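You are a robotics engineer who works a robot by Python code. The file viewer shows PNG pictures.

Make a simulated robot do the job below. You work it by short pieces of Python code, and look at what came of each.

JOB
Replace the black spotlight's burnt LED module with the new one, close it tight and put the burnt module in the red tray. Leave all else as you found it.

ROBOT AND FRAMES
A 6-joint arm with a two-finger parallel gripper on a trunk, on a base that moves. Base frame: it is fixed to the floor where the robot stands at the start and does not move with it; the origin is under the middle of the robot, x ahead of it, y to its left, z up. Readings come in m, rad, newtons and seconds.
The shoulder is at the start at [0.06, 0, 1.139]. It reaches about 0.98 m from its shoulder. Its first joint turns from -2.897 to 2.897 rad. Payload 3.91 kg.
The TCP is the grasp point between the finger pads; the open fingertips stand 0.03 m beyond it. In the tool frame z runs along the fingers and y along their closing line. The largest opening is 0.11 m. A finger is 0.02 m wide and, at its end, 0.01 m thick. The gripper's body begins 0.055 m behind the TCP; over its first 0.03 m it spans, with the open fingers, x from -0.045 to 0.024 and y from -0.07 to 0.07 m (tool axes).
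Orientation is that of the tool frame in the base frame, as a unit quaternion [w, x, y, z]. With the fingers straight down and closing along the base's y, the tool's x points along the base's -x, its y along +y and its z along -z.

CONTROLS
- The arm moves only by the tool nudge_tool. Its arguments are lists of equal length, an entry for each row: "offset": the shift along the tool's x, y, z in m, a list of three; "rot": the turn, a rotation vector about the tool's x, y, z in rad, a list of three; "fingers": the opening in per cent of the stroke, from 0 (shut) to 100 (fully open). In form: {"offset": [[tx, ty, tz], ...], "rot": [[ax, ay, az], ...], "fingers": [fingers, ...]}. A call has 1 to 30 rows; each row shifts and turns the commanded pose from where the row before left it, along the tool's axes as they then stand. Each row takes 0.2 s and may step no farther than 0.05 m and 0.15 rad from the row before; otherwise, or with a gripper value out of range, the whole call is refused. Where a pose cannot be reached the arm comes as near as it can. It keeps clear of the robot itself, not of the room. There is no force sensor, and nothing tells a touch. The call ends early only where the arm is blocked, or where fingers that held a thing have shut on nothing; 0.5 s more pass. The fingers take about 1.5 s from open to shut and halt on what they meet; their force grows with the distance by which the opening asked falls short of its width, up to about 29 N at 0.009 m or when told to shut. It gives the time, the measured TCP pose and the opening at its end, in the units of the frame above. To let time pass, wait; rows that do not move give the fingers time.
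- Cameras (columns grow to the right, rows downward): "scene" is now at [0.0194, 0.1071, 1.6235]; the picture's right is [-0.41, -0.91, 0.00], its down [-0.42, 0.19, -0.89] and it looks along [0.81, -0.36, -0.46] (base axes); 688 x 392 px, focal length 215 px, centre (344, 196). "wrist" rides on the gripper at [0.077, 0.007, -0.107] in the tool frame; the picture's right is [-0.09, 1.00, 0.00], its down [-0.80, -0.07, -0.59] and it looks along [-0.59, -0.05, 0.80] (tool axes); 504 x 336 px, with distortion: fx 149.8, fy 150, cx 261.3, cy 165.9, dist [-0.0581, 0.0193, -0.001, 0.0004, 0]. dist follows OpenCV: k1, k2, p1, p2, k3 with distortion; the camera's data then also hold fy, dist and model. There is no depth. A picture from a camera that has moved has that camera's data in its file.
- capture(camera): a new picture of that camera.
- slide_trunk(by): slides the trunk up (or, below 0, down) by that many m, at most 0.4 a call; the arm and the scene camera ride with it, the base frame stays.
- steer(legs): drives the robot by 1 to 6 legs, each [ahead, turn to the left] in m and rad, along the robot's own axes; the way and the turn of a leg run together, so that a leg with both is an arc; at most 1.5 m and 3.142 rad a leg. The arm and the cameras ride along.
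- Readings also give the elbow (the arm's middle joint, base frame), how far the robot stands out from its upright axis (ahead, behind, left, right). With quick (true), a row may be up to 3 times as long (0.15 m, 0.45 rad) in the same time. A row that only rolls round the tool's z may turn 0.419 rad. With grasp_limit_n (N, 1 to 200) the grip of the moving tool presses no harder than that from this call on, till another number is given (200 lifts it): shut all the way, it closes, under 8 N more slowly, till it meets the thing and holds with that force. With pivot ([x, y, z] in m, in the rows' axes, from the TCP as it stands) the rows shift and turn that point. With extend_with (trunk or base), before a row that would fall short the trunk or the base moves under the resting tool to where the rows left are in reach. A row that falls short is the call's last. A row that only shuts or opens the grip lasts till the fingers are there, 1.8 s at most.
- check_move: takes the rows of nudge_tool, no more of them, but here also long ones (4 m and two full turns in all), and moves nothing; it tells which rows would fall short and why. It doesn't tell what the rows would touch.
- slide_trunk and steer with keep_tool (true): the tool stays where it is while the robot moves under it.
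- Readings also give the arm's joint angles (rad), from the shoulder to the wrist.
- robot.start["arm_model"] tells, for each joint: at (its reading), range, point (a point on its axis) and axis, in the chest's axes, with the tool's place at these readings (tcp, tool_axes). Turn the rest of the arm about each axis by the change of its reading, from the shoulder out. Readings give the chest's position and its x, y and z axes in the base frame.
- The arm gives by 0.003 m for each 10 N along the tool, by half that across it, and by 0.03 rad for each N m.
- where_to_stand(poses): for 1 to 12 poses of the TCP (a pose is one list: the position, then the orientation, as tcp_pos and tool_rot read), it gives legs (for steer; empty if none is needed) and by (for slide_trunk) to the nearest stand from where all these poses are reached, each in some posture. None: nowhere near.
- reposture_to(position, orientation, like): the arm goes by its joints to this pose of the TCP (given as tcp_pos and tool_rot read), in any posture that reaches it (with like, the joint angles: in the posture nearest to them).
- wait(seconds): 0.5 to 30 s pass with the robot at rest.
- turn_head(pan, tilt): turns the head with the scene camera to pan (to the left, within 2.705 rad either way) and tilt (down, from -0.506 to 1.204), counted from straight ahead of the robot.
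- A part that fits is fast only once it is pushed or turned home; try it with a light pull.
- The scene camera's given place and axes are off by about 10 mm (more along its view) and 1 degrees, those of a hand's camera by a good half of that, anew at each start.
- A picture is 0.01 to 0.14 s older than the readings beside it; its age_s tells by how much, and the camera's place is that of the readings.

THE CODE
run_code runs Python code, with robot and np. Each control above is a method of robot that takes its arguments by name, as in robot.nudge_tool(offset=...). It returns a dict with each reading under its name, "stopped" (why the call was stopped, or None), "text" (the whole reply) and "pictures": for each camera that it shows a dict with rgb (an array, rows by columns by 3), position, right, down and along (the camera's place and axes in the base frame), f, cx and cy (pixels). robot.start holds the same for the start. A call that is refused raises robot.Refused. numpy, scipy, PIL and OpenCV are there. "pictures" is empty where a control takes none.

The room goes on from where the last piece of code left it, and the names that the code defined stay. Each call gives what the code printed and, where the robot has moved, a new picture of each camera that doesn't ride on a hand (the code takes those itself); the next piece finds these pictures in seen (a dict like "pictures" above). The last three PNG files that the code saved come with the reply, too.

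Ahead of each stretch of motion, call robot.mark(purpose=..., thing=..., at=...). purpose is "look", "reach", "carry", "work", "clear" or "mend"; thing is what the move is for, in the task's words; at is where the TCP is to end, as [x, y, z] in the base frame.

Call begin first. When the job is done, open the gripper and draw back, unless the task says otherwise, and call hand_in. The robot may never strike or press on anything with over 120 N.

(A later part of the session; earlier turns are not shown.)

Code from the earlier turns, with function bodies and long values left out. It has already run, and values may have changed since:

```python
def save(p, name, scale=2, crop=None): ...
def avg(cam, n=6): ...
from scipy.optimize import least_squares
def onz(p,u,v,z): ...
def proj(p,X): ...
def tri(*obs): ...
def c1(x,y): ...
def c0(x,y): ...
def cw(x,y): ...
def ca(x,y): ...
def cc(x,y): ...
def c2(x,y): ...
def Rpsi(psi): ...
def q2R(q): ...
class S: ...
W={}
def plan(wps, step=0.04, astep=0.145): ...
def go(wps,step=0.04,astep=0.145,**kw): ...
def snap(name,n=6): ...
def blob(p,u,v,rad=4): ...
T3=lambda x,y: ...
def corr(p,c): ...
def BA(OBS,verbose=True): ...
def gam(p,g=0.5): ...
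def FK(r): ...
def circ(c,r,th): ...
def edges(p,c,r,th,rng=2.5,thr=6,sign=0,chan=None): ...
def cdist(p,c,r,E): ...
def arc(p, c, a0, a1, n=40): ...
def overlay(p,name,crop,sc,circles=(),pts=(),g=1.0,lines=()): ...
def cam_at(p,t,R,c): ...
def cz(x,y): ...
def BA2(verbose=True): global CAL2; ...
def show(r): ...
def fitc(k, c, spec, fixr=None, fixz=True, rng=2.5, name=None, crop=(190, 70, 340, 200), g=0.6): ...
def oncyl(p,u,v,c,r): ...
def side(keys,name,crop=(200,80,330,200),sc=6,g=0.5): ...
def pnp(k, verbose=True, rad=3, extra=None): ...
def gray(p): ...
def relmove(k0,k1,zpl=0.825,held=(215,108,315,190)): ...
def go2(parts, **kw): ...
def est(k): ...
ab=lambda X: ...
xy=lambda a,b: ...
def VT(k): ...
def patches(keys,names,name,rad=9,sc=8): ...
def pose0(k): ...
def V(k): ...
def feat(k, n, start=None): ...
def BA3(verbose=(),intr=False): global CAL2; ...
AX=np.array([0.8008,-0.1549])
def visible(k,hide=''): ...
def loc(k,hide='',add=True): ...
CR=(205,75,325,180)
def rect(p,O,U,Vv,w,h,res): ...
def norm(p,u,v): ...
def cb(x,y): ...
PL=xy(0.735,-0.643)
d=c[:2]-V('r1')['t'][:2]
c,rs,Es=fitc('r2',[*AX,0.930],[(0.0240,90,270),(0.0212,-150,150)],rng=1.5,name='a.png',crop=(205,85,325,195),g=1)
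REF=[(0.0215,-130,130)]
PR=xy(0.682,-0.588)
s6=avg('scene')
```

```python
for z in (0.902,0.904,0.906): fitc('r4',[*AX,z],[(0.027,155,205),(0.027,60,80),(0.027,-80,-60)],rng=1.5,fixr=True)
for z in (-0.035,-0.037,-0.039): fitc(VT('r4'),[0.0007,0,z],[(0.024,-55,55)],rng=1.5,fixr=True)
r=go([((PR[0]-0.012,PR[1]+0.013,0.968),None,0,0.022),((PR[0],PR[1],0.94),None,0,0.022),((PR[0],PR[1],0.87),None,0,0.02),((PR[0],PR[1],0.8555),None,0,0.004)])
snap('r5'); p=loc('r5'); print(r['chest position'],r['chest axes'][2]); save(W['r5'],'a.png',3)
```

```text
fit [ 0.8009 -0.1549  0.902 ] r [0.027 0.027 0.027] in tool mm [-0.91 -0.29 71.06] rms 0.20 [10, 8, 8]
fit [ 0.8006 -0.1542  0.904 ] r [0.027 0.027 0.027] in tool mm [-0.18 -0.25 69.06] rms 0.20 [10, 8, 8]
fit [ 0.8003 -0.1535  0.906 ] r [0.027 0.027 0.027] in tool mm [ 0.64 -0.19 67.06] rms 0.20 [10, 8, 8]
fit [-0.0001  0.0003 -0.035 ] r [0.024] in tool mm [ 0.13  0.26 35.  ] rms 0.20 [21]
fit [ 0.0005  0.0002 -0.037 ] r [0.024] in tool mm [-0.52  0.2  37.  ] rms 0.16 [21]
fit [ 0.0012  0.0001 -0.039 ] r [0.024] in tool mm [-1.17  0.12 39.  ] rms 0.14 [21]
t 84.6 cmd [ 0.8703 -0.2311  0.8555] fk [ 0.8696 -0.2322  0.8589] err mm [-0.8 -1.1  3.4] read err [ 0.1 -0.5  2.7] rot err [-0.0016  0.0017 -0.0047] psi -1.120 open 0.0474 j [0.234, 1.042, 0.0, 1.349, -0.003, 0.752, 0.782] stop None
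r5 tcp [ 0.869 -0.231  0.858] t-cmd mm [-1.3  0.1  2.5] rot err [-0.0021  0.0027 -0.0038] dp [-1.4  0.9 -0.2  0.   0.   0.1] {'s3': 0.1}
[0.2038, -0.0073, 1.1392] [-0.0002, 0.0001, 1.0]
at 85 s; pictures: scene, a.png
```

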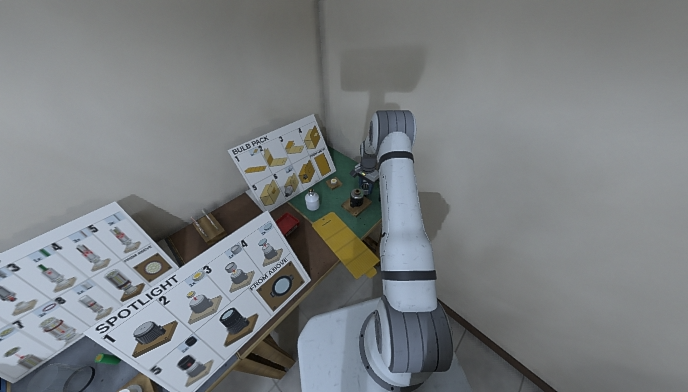

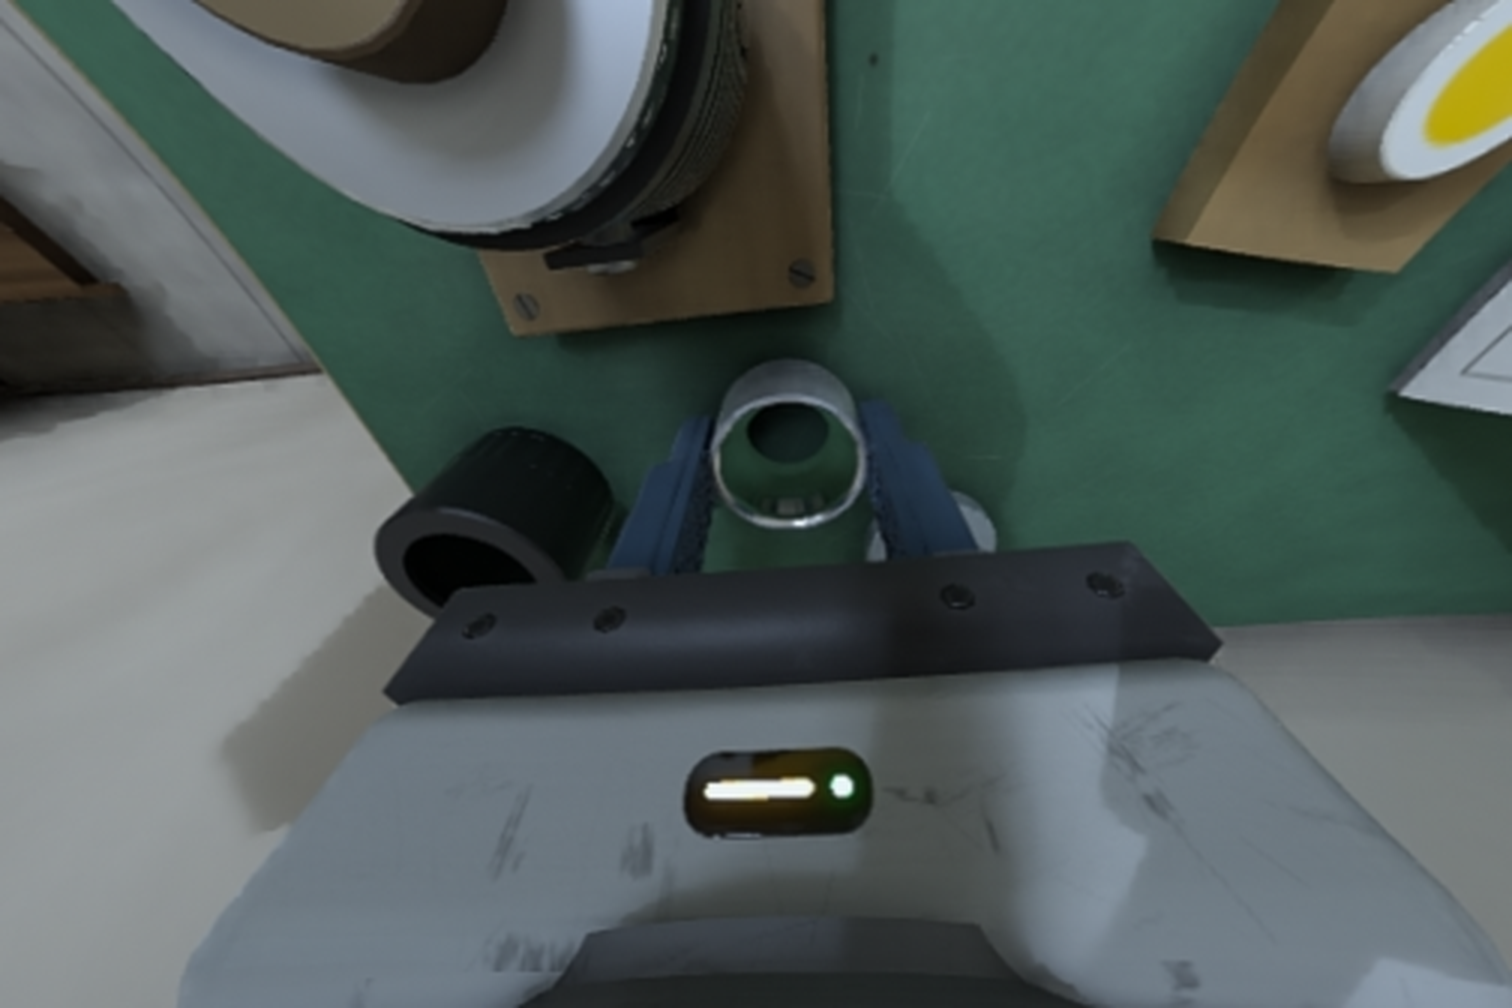

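```python
robot.mark(purpose='clear', thing="spotlight's reflector", at=[PR[0],PR[1],0.925])
r=go([(None,None,55),((PR[0],PR[1],0.925),None,55,0.022)])
snap('r6'); p=loc('r6')
RC,_,_=fitc('r6',[0.8695,-0.2316,0.8467],[(0.0243,90,270),(0.0214,-130,130)],rng=1.5)
robot.mark(purpose='reach', thing="burnt LED module", at=[AX[0],AX[1],0.936])
r=go([((PR[0]-0.015,PR[1]+0.017,0.958),None,42,0.022),((0.8005,-0.1543,0.958),None,42,0.022)])
snap('m1'); p=loc('m1')
save(W['r6'],'a.png',3); save(W['m1'],'b.png',12,CR)
```

```text
t 86.5 cmd [ 0.8703 -0.2311  0.925 ] fk [ 0.8694 -0.2336  0.9254] err mm [-0.9 -2.5  0.4] read err [-1.1 -0.6  0.3] rot err [-0.002   0.0011 -0.0049] psi -1.120 open 0.0604 j [0.236, 0.929, 0.0, 1.37, -0.003, 0.843, 0.78] stop None
r6 tcp [ 0.869  -0.2316  0.9251] t-cmd mm [-1.3 -0.5  0.1] rot err [-0.0021  0.0018 -0.0042] dp [-0.4  0.9  0.1  0.1  0.1 -0.2] {'s3': 0.08, 's4': 0.17}
fit [ 0.8698 -0.2314  0.8467] r [0.0246 0.0217] in tool mm [-0.06  1.05 78.42] rms 0.17 [36, 52]
t 88.2 cmd [ 0.8005 -0.1543  0.958 ] fk [ 0.802  -0.1548  0.9577] err mm [ 1.5 -0.5 -0.3] read err [1.8 0.4 0. ] rot err [-0.0049 -0.0012 -0.0026] psi -1.120 open 0.046 j [0.143, 0.702, 0.0, 1.735, -0.007, 0.702, 0.874] stop None
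m1 tcp [ 0.8019 -0.1538  0.9569] t-cmd mm [ 1.4  0.5 -1.1] rot err [-0.0044 -0.0003 -0.0035] dp [-0.3  0.6 -0.8  0.1  0.2  0.1] {'d1': 0.08, 'd2': 0.07, 'd3': 0.02, 'd4': 0.04, 'd5': 0.06, 's1': 0.16, 's2': 0.1}
at 88 s; pictures: scene, a.png, b.png
```

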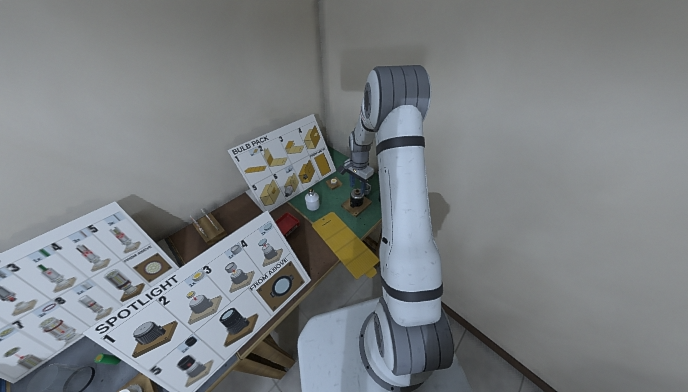

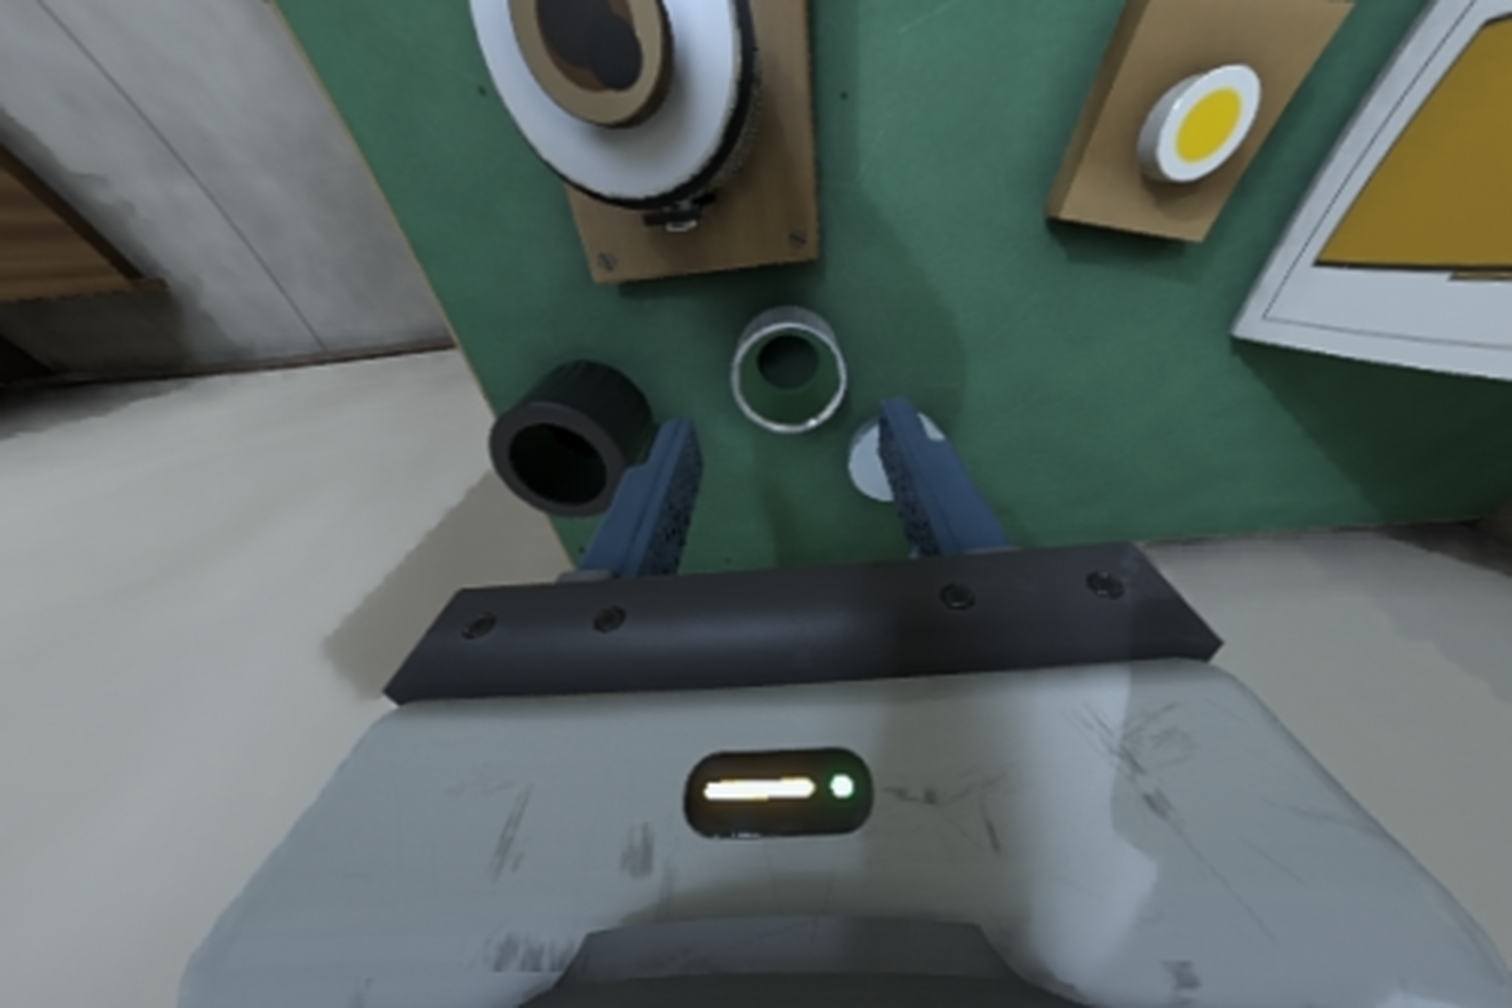

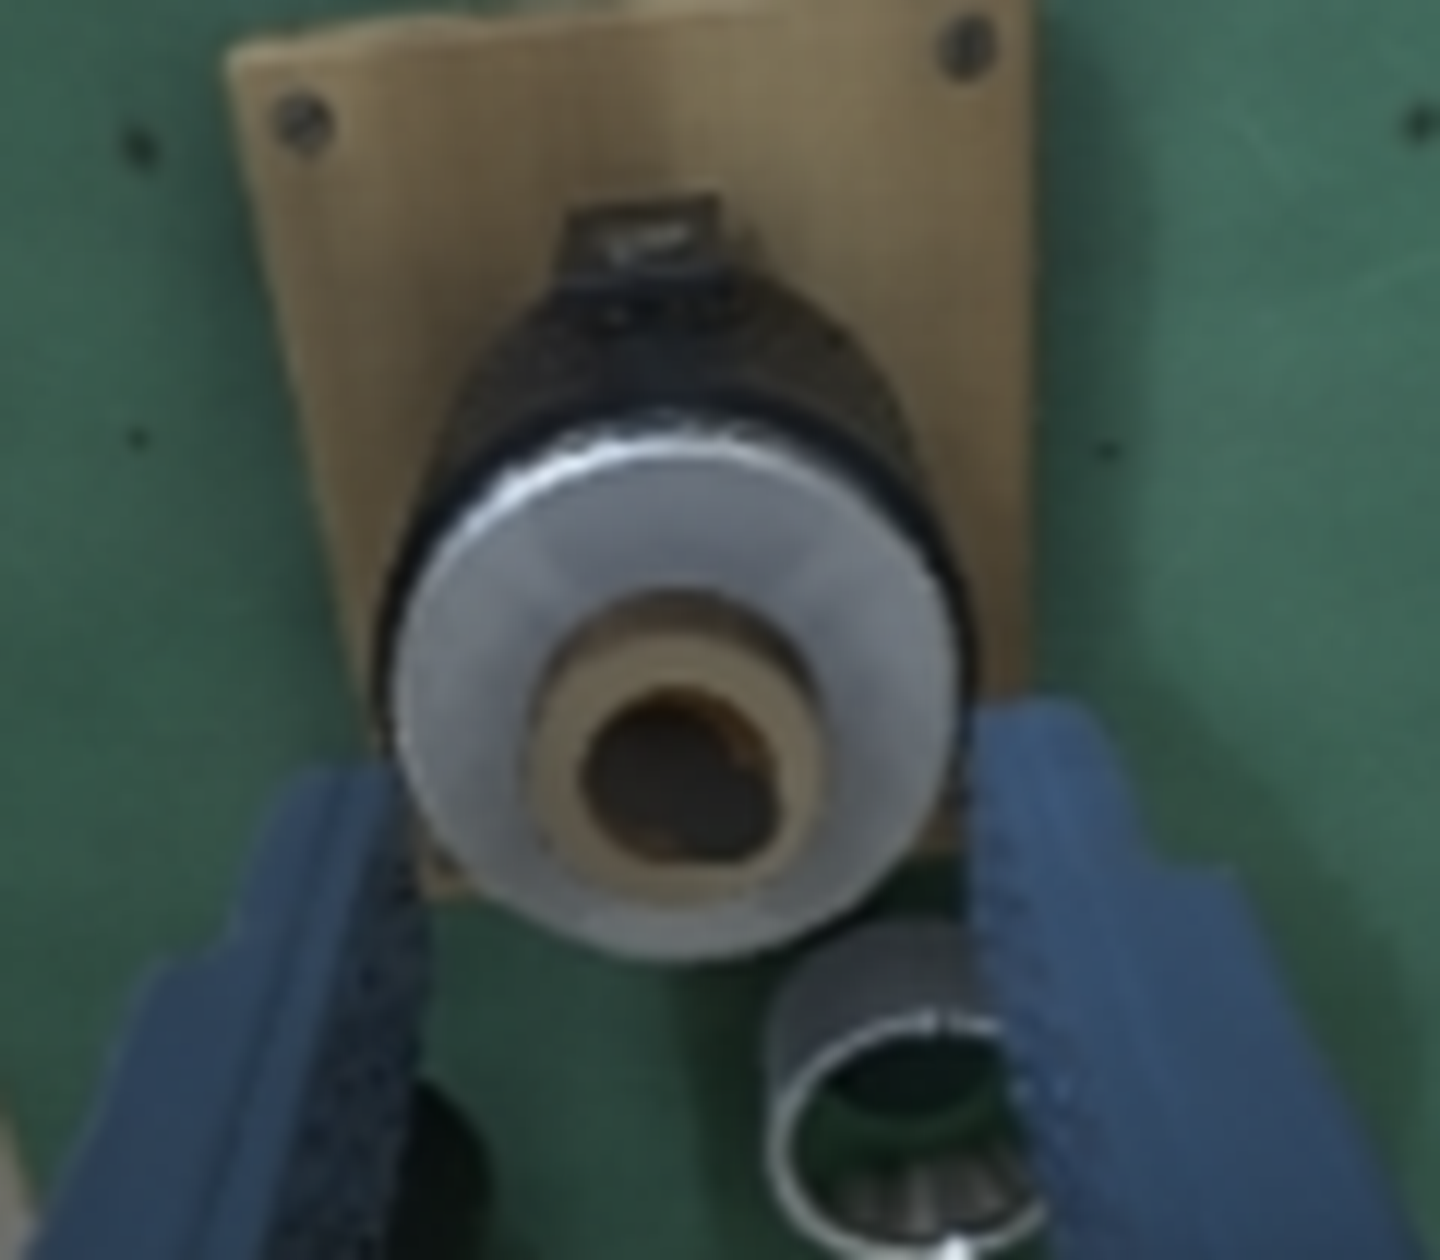

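```python
def mfit(specs,c,r,rng=1.5,chan=None,verbose=True):
    # specs: list of (view, a0, a1)
    c=np.array(c,float)
    for it in range(4):
        Es=[(V(k),edges(V(k),c,r,arc(V(k),c,a0,a1,max(8,int((a1-a0)/6))),rng=rng if it<2 else 1.2,chan=chan,thr=4)) for k,a0,a1 in specs]
        s_=least_squares(lambda a:np.concatenate([cdist(p,a[:3],a[3],E) for p,E in Es if len(E)]),np.r_[c,r],loss='soft_l1',f_scale=.2,x_scale=.001); c,r=s_.x[:3],s_.x[3]
    if verbose: print('mfit',c,'r %.4f'%r,[(s[0],len(E),round(float(np.sqrt(np.mean(cdist(p,c,r,E)**2))),2) if len(E) else None) for s,(p,E) in zip(specs,Es)])
    return c,r,Es
SK=mfit([('m1',60,95),('m1',135,280),('r6',-180,174)],[*AX,0.904],0.0265)
BM=mfit([('m1',95,265),('r6',-180,174)],[*AX,0.916],0.013,chan=[1,0,-1])
X,_=tri((V('r6'),*cw(1209,124)),(V('r1'),*cw(1103,357)),(V('g3'),*cw(339,68))); print(X)
NM=mfit([(k,-180,174) for k in ('r6','r1','l1','m1','g3','g7','a2')],X,0.009,chan=[1,0,-1],rng=2.5)
NM2=mfit([(k,100,260) for k in ('r6','r1','l1','m1','g3','g7','a2')],NM[0],0.013,chan=[0,0,1],rng=2)
NM3=mfit([(k,-60,60) for k in ('r6','r1','l1','m1','g3','g7','a2')],NM[0]-[0,0,0.012],0.013,chan=[1,0,-1],rng=2)
print('block',tri((V('r6'),*cw(1200,240)),(V('r1'),*cw(1111,407))),tri((V('r6'),*cw(1354,3)),(V('r1'),*cw(1170,303)),(V('g3'),*cw(247,88))))
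overlay(V('r6'),'a.png',(360,0,450,85),15,[(NM[0],NM[1]),(NM2[0],NM2[1]),(NM3[0],NM3[1])])
overlay(V('r6'),'b.png',(150,0,270,85),12,[(SK[0],SK[1]),(BM[0],BM[1])])
overlay(V('m1'),'c.png',CR,12,[(SK[0],SK[1]),(BM[0],BM[1]),(np.r_[BM[0][:2],SK[0][2]],BM[1])])
```

```text
mfit [ 0.8013 -0.1551  0.9015] r 0.0271 [('m1', 8, 0.3), ('m1', 24, 0.24), ('r6', 33, 0.3)]
mfit [ 0.8012 -0.1549  0.9136] r 0.0140 [('m1', 28, 0.23), ('r6', 21, 0.22)]
[ 0.9678 -0.1032  0.8442]
mfit [ 0.9665 -0.104   0.8463] r 0.0085 [('r6', 59, 0.45), ('r1', 59, 0.17), ('l1', 59, 0.19), ('m1', 59, 0.22), ('g3', 59, 0.34), ('g7', 29, 0.66), ('a2', 47, 0.15)]
mfit [ 0.967  -0.104   0.8454] r 0.0140 [('r6', 26, 0.24), ('r1', 26, 0.09), ('l1', 26, 0.07), ('m1', 26, 0.16), ('g3', 18, 0.43), ('g7', 10, 0.64), ('a2', 15, 0.09)]
mfit [ 0.9663 -0.1037  0.8342] r 0.0133 [('r6', 18, 0.28), ('r1', 20, 0.15), ('l1', 20, 0.13), ('m1', 20, 0.14), ('g3', 17, 0.39), ('g7', 14, 0.61), ('a2', 20, 0.18)]
block (array([ 1.0008, -0.1263,  0.8362]), [array([0.1, 0. ]), array([-0., -0.])]) (array([ 0.9901, -0.0677,  0.833 ]), [array([-0.7, -0.2]), array([0.4, 0.1]), array([ 0.1, -0.1])])
at 88 s; pictures: a.png, b.png, c.png
```

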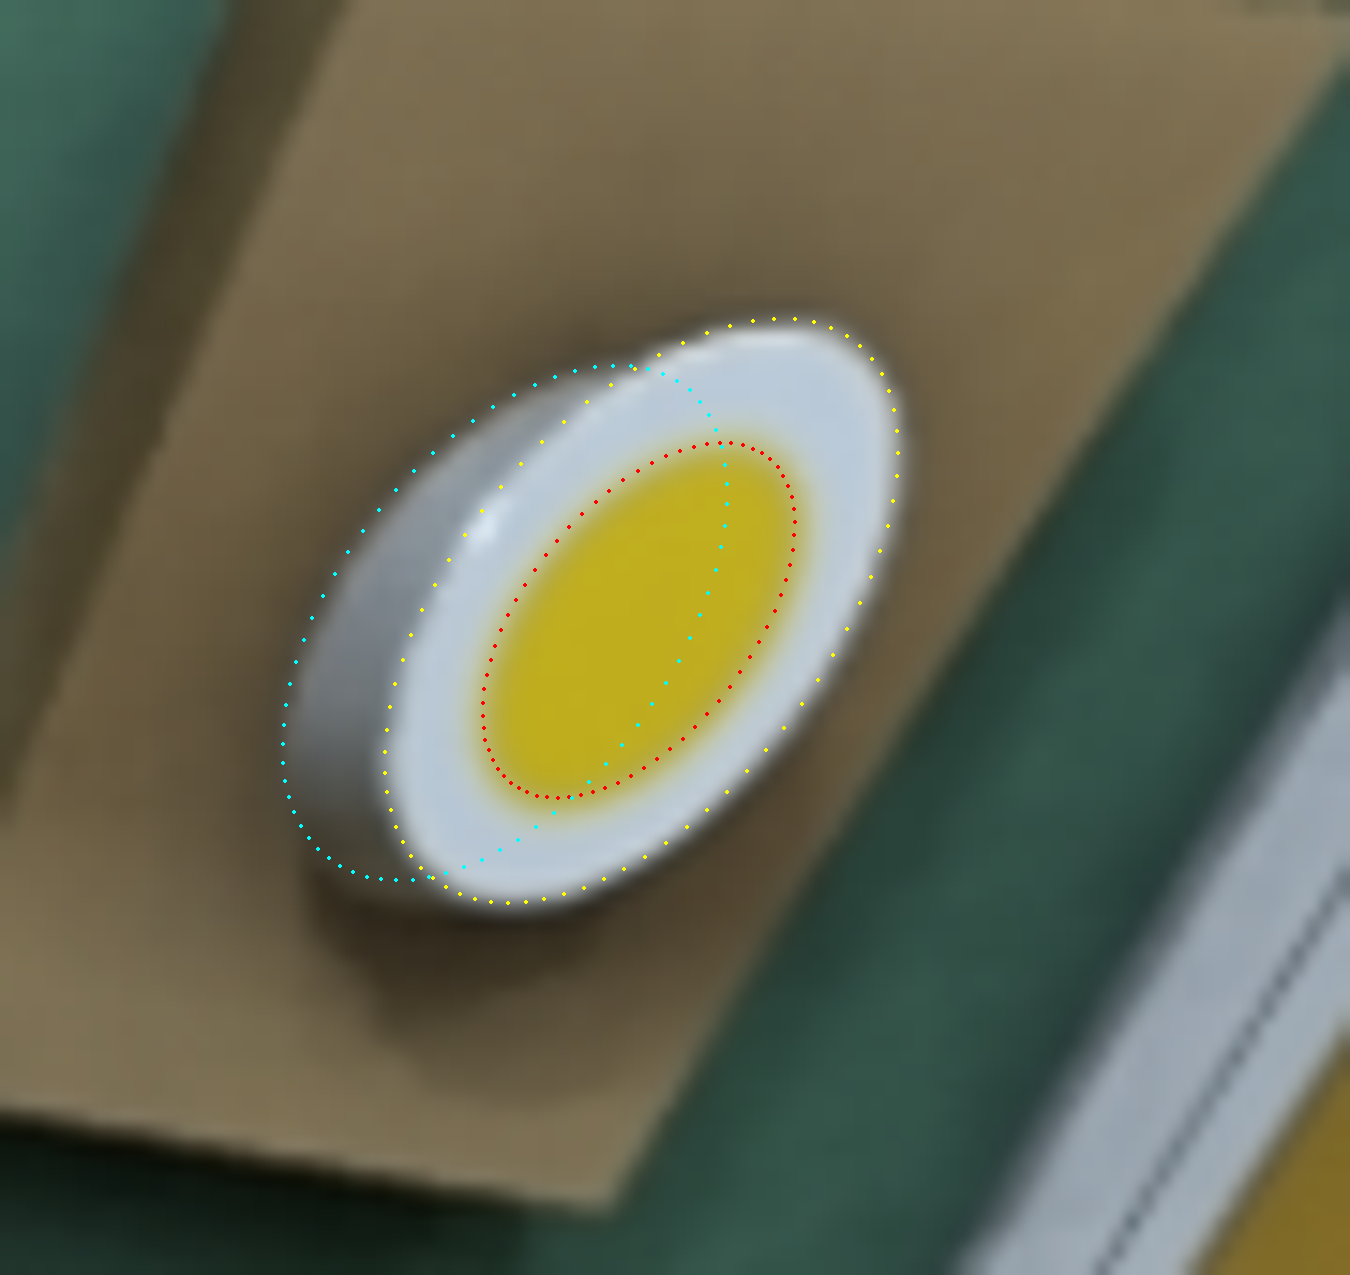

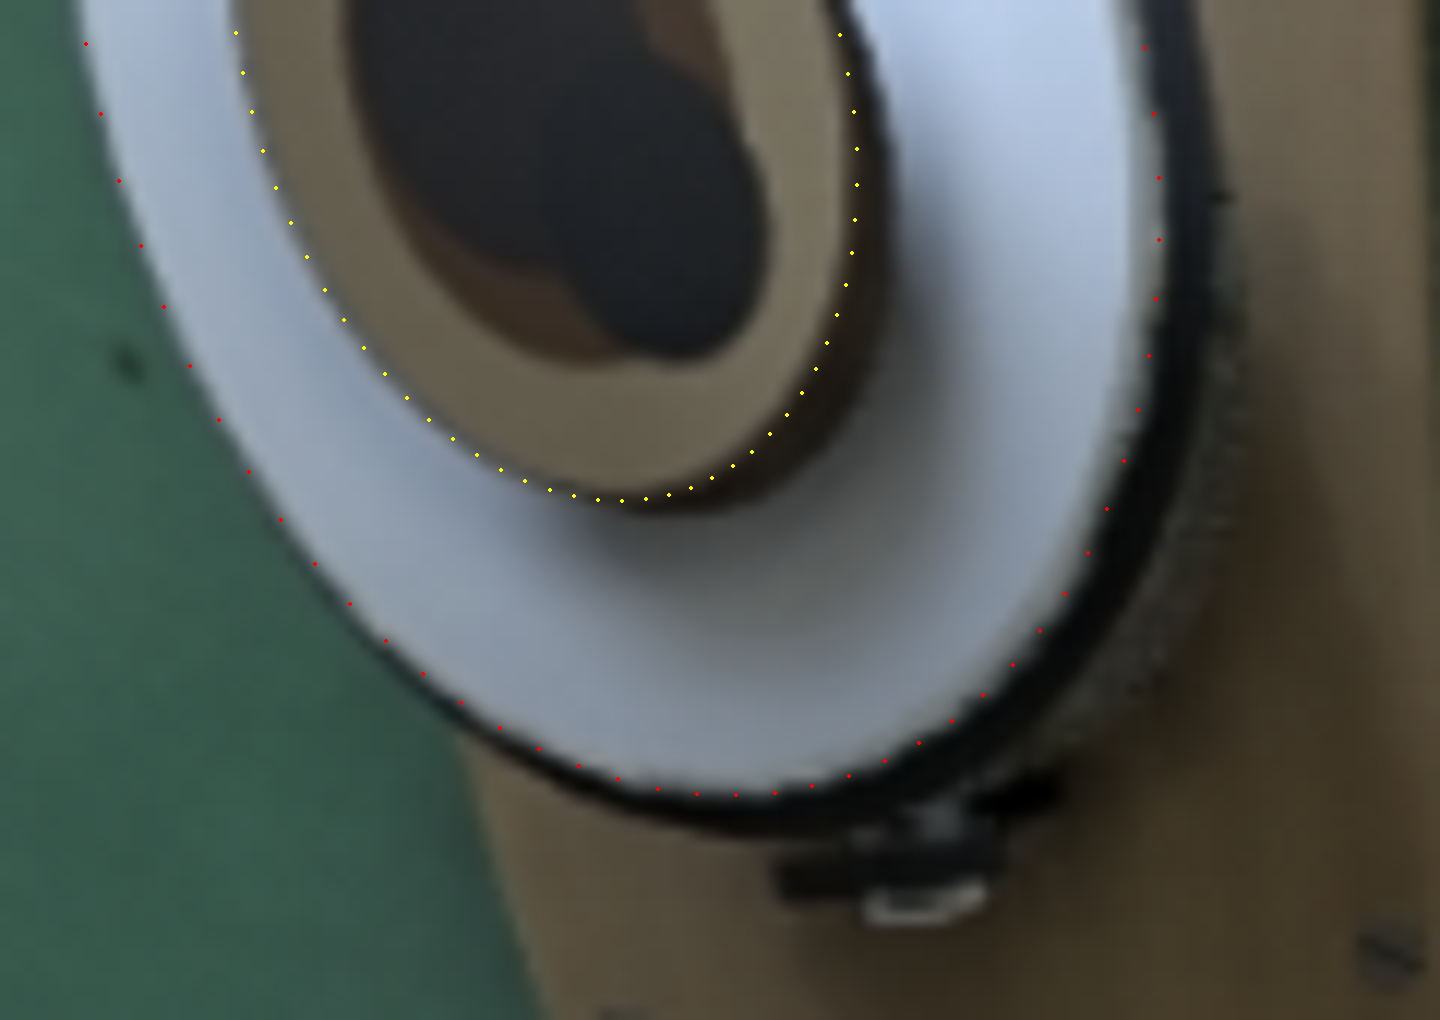

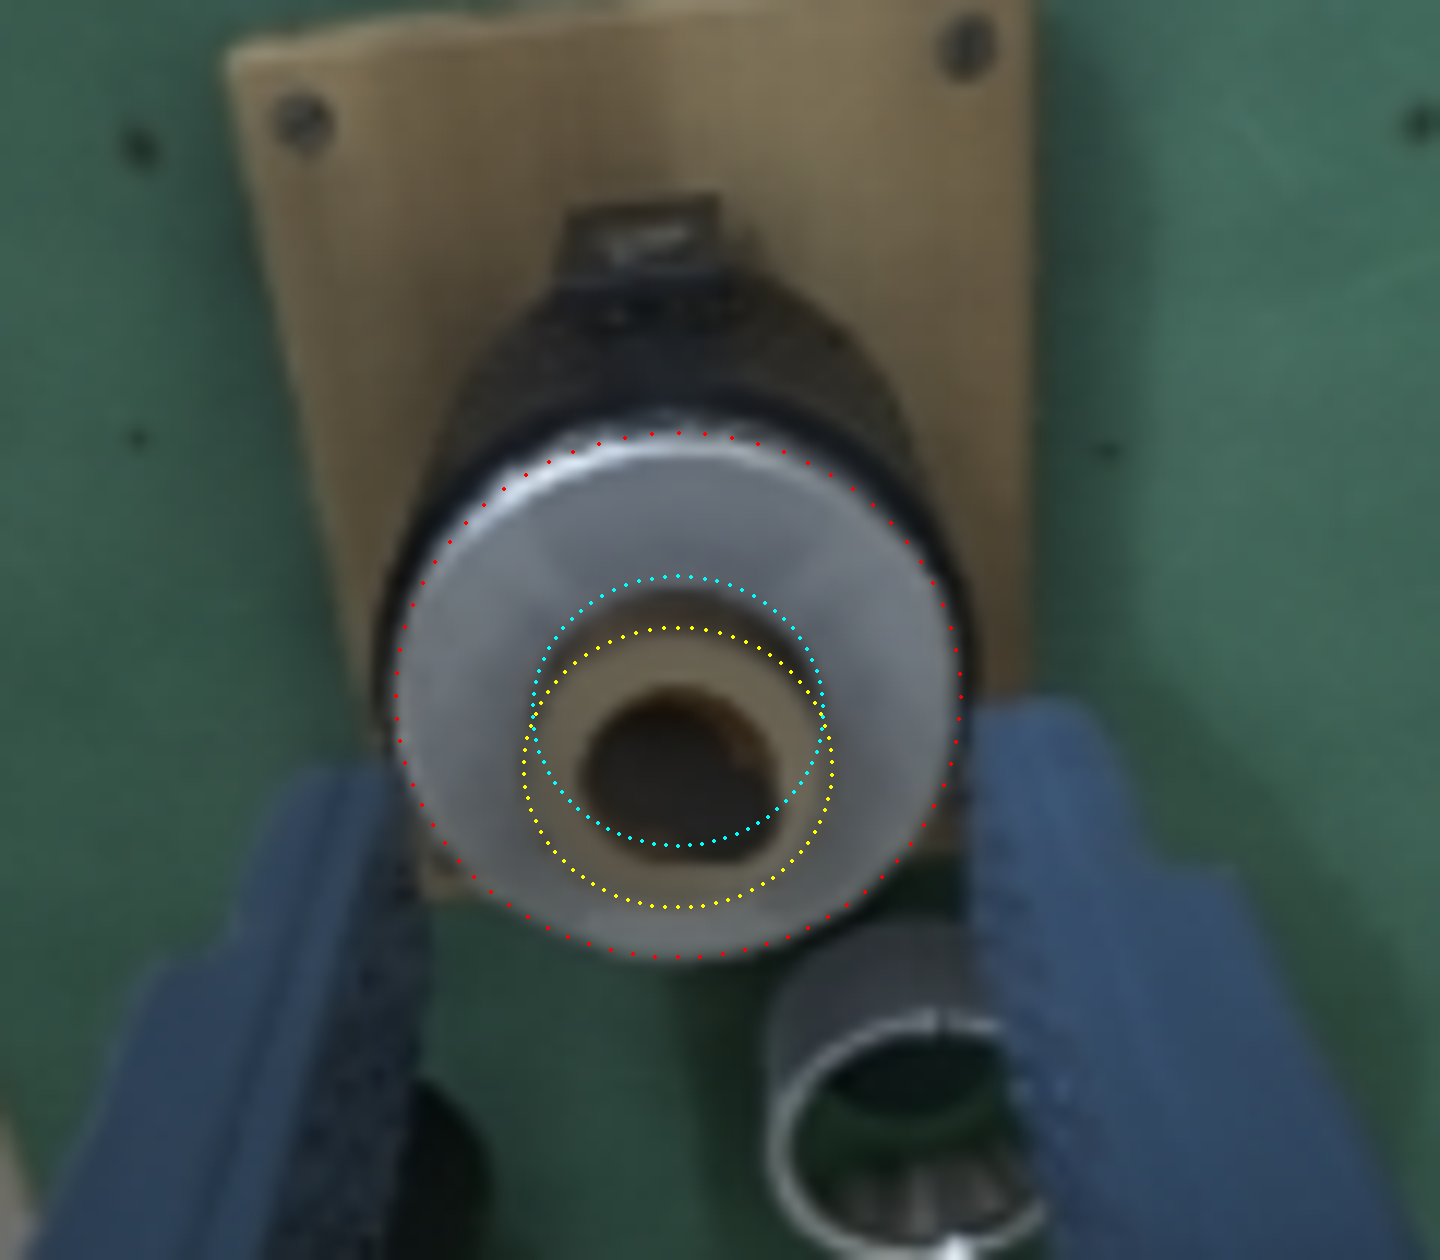

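```python
AX=np.array([0.8011,-0.1549])
r=go([((0.8002,-0.1551,0.9362),None,37,0.008)])
snap('m2'); p=loc('m2')
def fitc2(k,c,r,a0,a1,chan=None,rng=1.5,freer=True):
    p=V(k) if isinstance(k,str) else k; c=np.array(c,float)
    for it in range(4):
        E=edges(p,c,r,arc(p,c,a0,a1,max(8,int((a1-a0)/5))),rng=rng if it<2 else 1.2,chan=chan,thr=4)
        s_=least_squares(lambda a:cdist(p,[a[0],a[1],c[2]],a[2] if freer else r,E),[c[0],c[1],r],loss='soft_l1',f_scale=.2,x_scale=.001); c[:2]=s_.x[:2]; r=s_.x[2] if freer else r
    print('fit',c,'r %.4f'%r,'in tool mm',np.round(p['R'].T@(c-p['t'])*1000,2),'rms %.2f'%np.std(s_.fun),len(E)); return c,r
c,rr=fitc2('m2',[*AX,0.9136],0.014,95,265,chan=[1,0,-1])
overlay(p,'a.png',CR,12,[(c,rr)])
```

```text
t 89.2 cmd [ 0.8002 -0.1551  0.9362] fk [ 0.8009 -0.1565  0.936 ] err mm [ 0.7 -1.4 -0.2] read err [ 2.1 -0.5 -0.6] rot err [-0.0028  0.0015 -0.007 ] psi -1.120 open 0.041 j [0.147, 0.74, 0.0, 1.737, -0.005, 0.665, 0.873] stop None
m2 tcp [ 0.8014 -0.1551  0.9353] t-cmd mm [ 1.2  0.  -0.9] rot err [-0.0028  0.002  -0.0041] dp [-0.3  0.8  0.1  0.1  0.2  1.4] {'d1': 0.05, 'd2': 0.07, 'd3': 0.03, 'd4': 0.11, 'd5': 0.11, 's1': 0.19, 's2': 0.24}
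fit [ 0.801  -0.1551  0.9136] r 0.0139 in tool mm [ 0.17 -0.3  21.68] rms 0.32 34
at 89 s; pictures: scene, a.png
```

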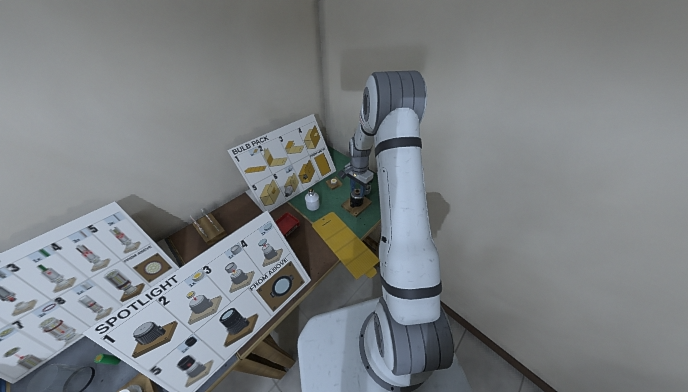

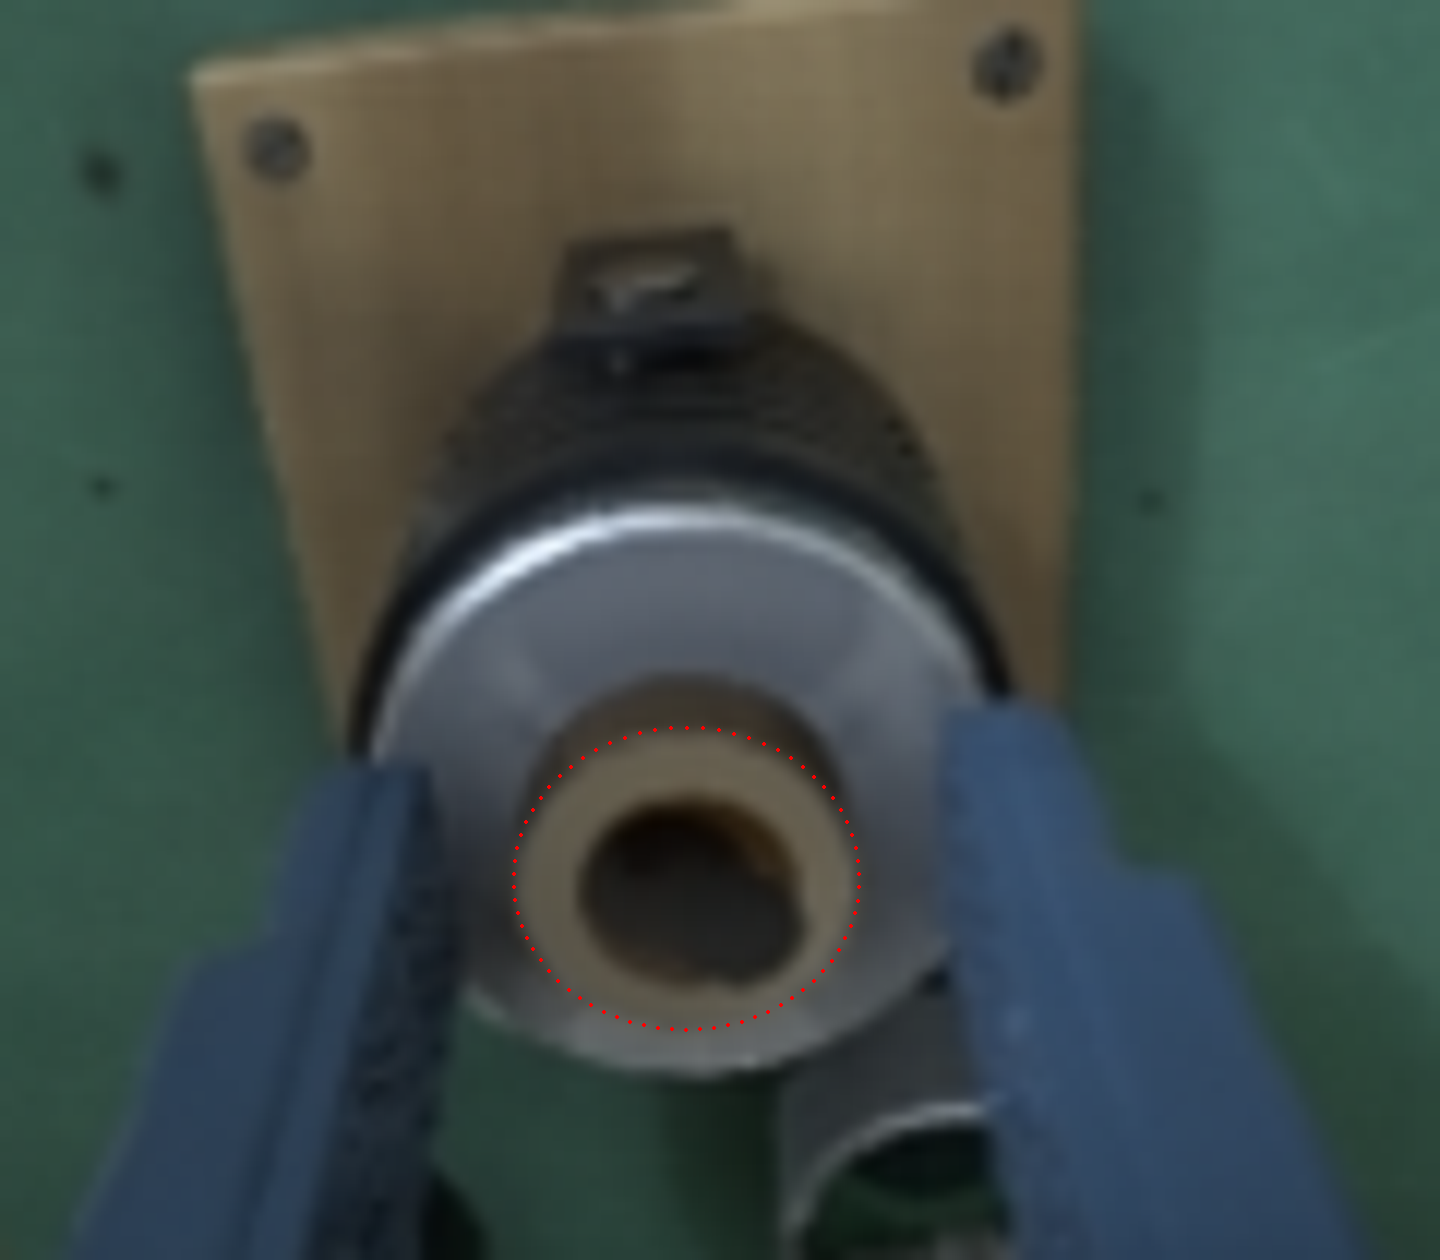

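```python
r=go([(None,None,0)],grasp_limit_n=200)
snap('m3'); p=loc('m3')
robot.mark(purpose='work', thing="burnt LED module (pull out)", at=[AX[0],AX[1],0.96])
r=go([((S.p[0],S.p[1],0.9425),None,0,0.0022)])
snap('m4'); p=loc('m4'); print(r['chest position'],r['chest axes'][2])
side(['m3','m4'],'a.png',crop=(220,100,305,175),sc=10,g=0.8)
```

```text
t 89.9 cmd [ 0.8002 -0.1551  0.9362] fk [ 0.7998 -0.1565  0.9351] err mm [-0.4 -1.4 -1.1] read err [ 1.8 -0.7 -0.8] rot err [-0.003   0.0053 -0.0054] psi -1.120 open 0.0266 j [0.147, 0.742, 0.0, 1.737, -0.007, 0.667, 0.873] stop None
m3 tcp [ 0.8013 -0.1553  0.9352] t-cmd mm [ 1.1 -0.2 -1. ] rot err [-0.0031  0.0039 -0.0036] dp [0.1 0.7 0.4 0.1 0.1 1.1] {'d1': 0.03, 'd2': 0.12, 'd3': 0.03, 'd4': 0.13, 'd5': 0.14, 's1': 0.06, 's2': 0.23}
t 91.0 cmd [ 0.8002 -0.1551  0.9425] fk [ 0.8005 -0.1563  0.9435] err mm [ 0.3 -1.2  1. ] read err [ 1.3 -0.7  1.4] rot err [-0.0041 -0.0029 -0.005 ] psi -1.120 open 0.0266 j [0.147, 0.726, 0.0, 1.74, -0.005, 0.672, 0.871] stop None
m4 tcp [ 0.8007 -0.1545  0.9424] t-cmd mm [ 0.5  0.6 -0.1] rot err [-0.0038 -0.0008 -0.0036] dp [-0.5  0.9 -0.5  0.1  0.2  0.7] {'d1': 0.04, 'd2': 0.06, 'd3': 0.03, 'd4': 0.1, 'd5': 0.04, 's1': 0.04, 's2': 0.18}
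[0.204, -0.0073, 1.1393] [0.0, 0.0001, 1.0]
at 91 s; pictures: scene, a.png
```

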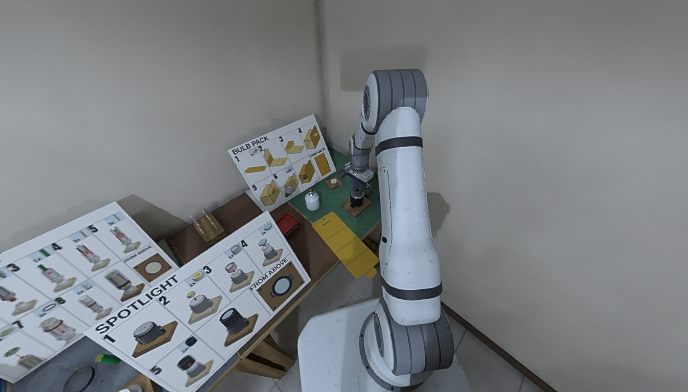

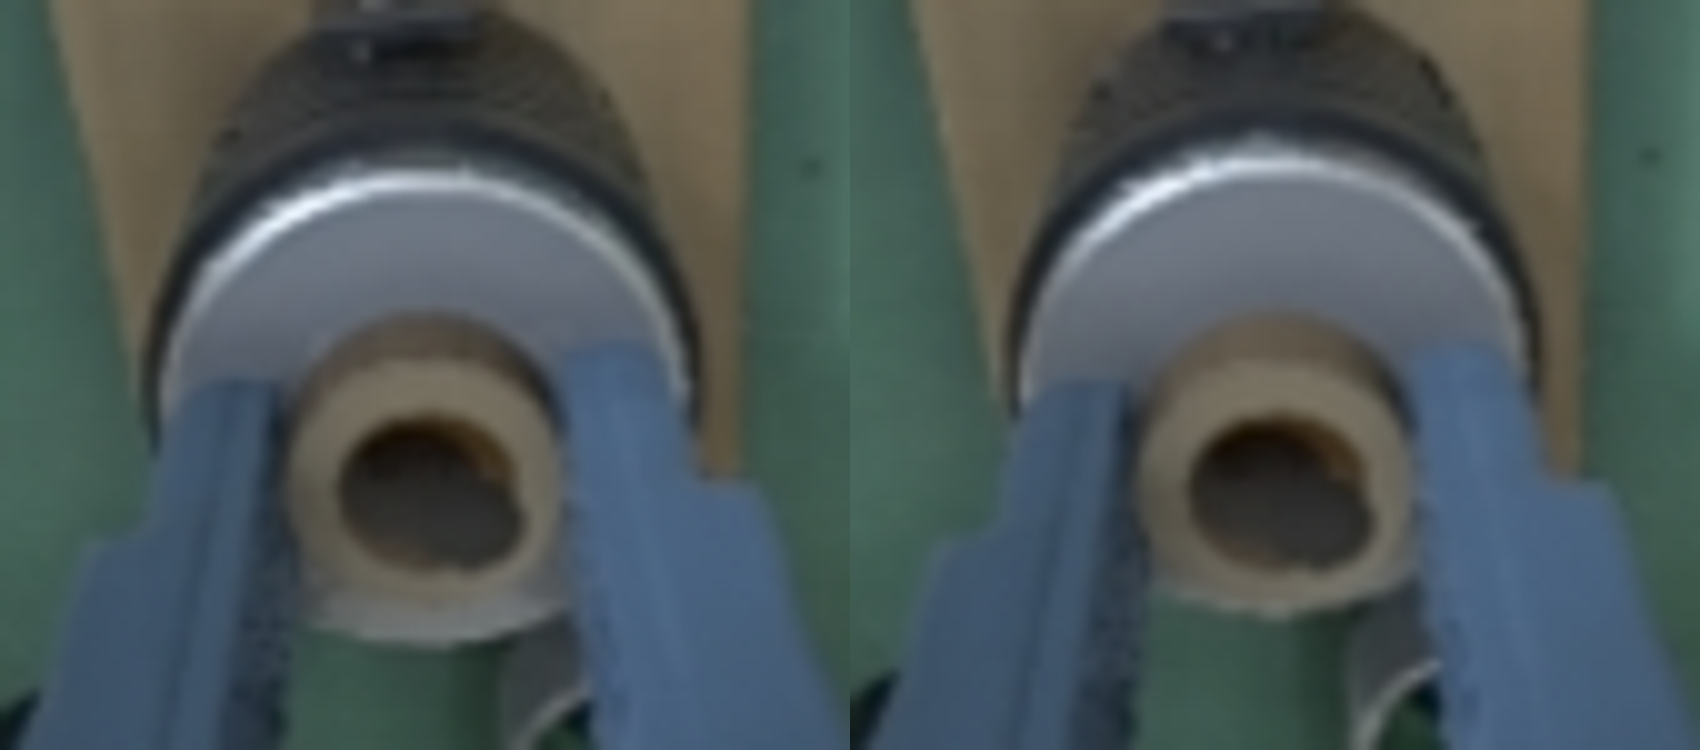

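```python
PT=xy(0.565,-0.425); print(PT)
robot.mark(purpose='carry', thing="burnt LED module", at=[PT[0],PT[1],0.856])
r=go([((S.p[0],S.p[1],0.955),None,0,0.006),((S.p[0]-0.018,S.p[1]-0.001,0.97),None,0,0.012)])
snap('m5',12); p=loc('m5'); s7=avg('scene',12)
save(W['m5'],'a.png',16,(225,90,320,170)); save(s7,'c.png',24,(335,165,385,215))
```

```text
[ 0.6939 -0.1355]
t 92.3 cmd [ 0.7822 -0.1561  0.97  ] fk [ 0.7819 -0.1559  0.9697] err mm [-0.3  0.2 -0.3] read err [ 0.9  1.5 -1. ] rot err [-0.0035 -0.0008 -0.0041] psi -1.120 open 0.0266 j [0.155, 0.648, 0.0, 1.801, -0.005, 0.691, 0.862] stop None
m5 tcp [ 0.782  -0.1548  0.9691] t-cmd mm [-0.2  1.3 -0.9] rot err [-0.0032  0.0004 -0.0042] dp [-0.6  0.3 -0.3 -0.   0.3  0.3] {'d1': 0.05, 'd2': 0.07, 'd3': 0.07, 'd4': 0.06, 'd5': 0.07, 's1': 0.02, 's2': 0.12}
at 92 s; pictures: scene, a.png, c.png
```

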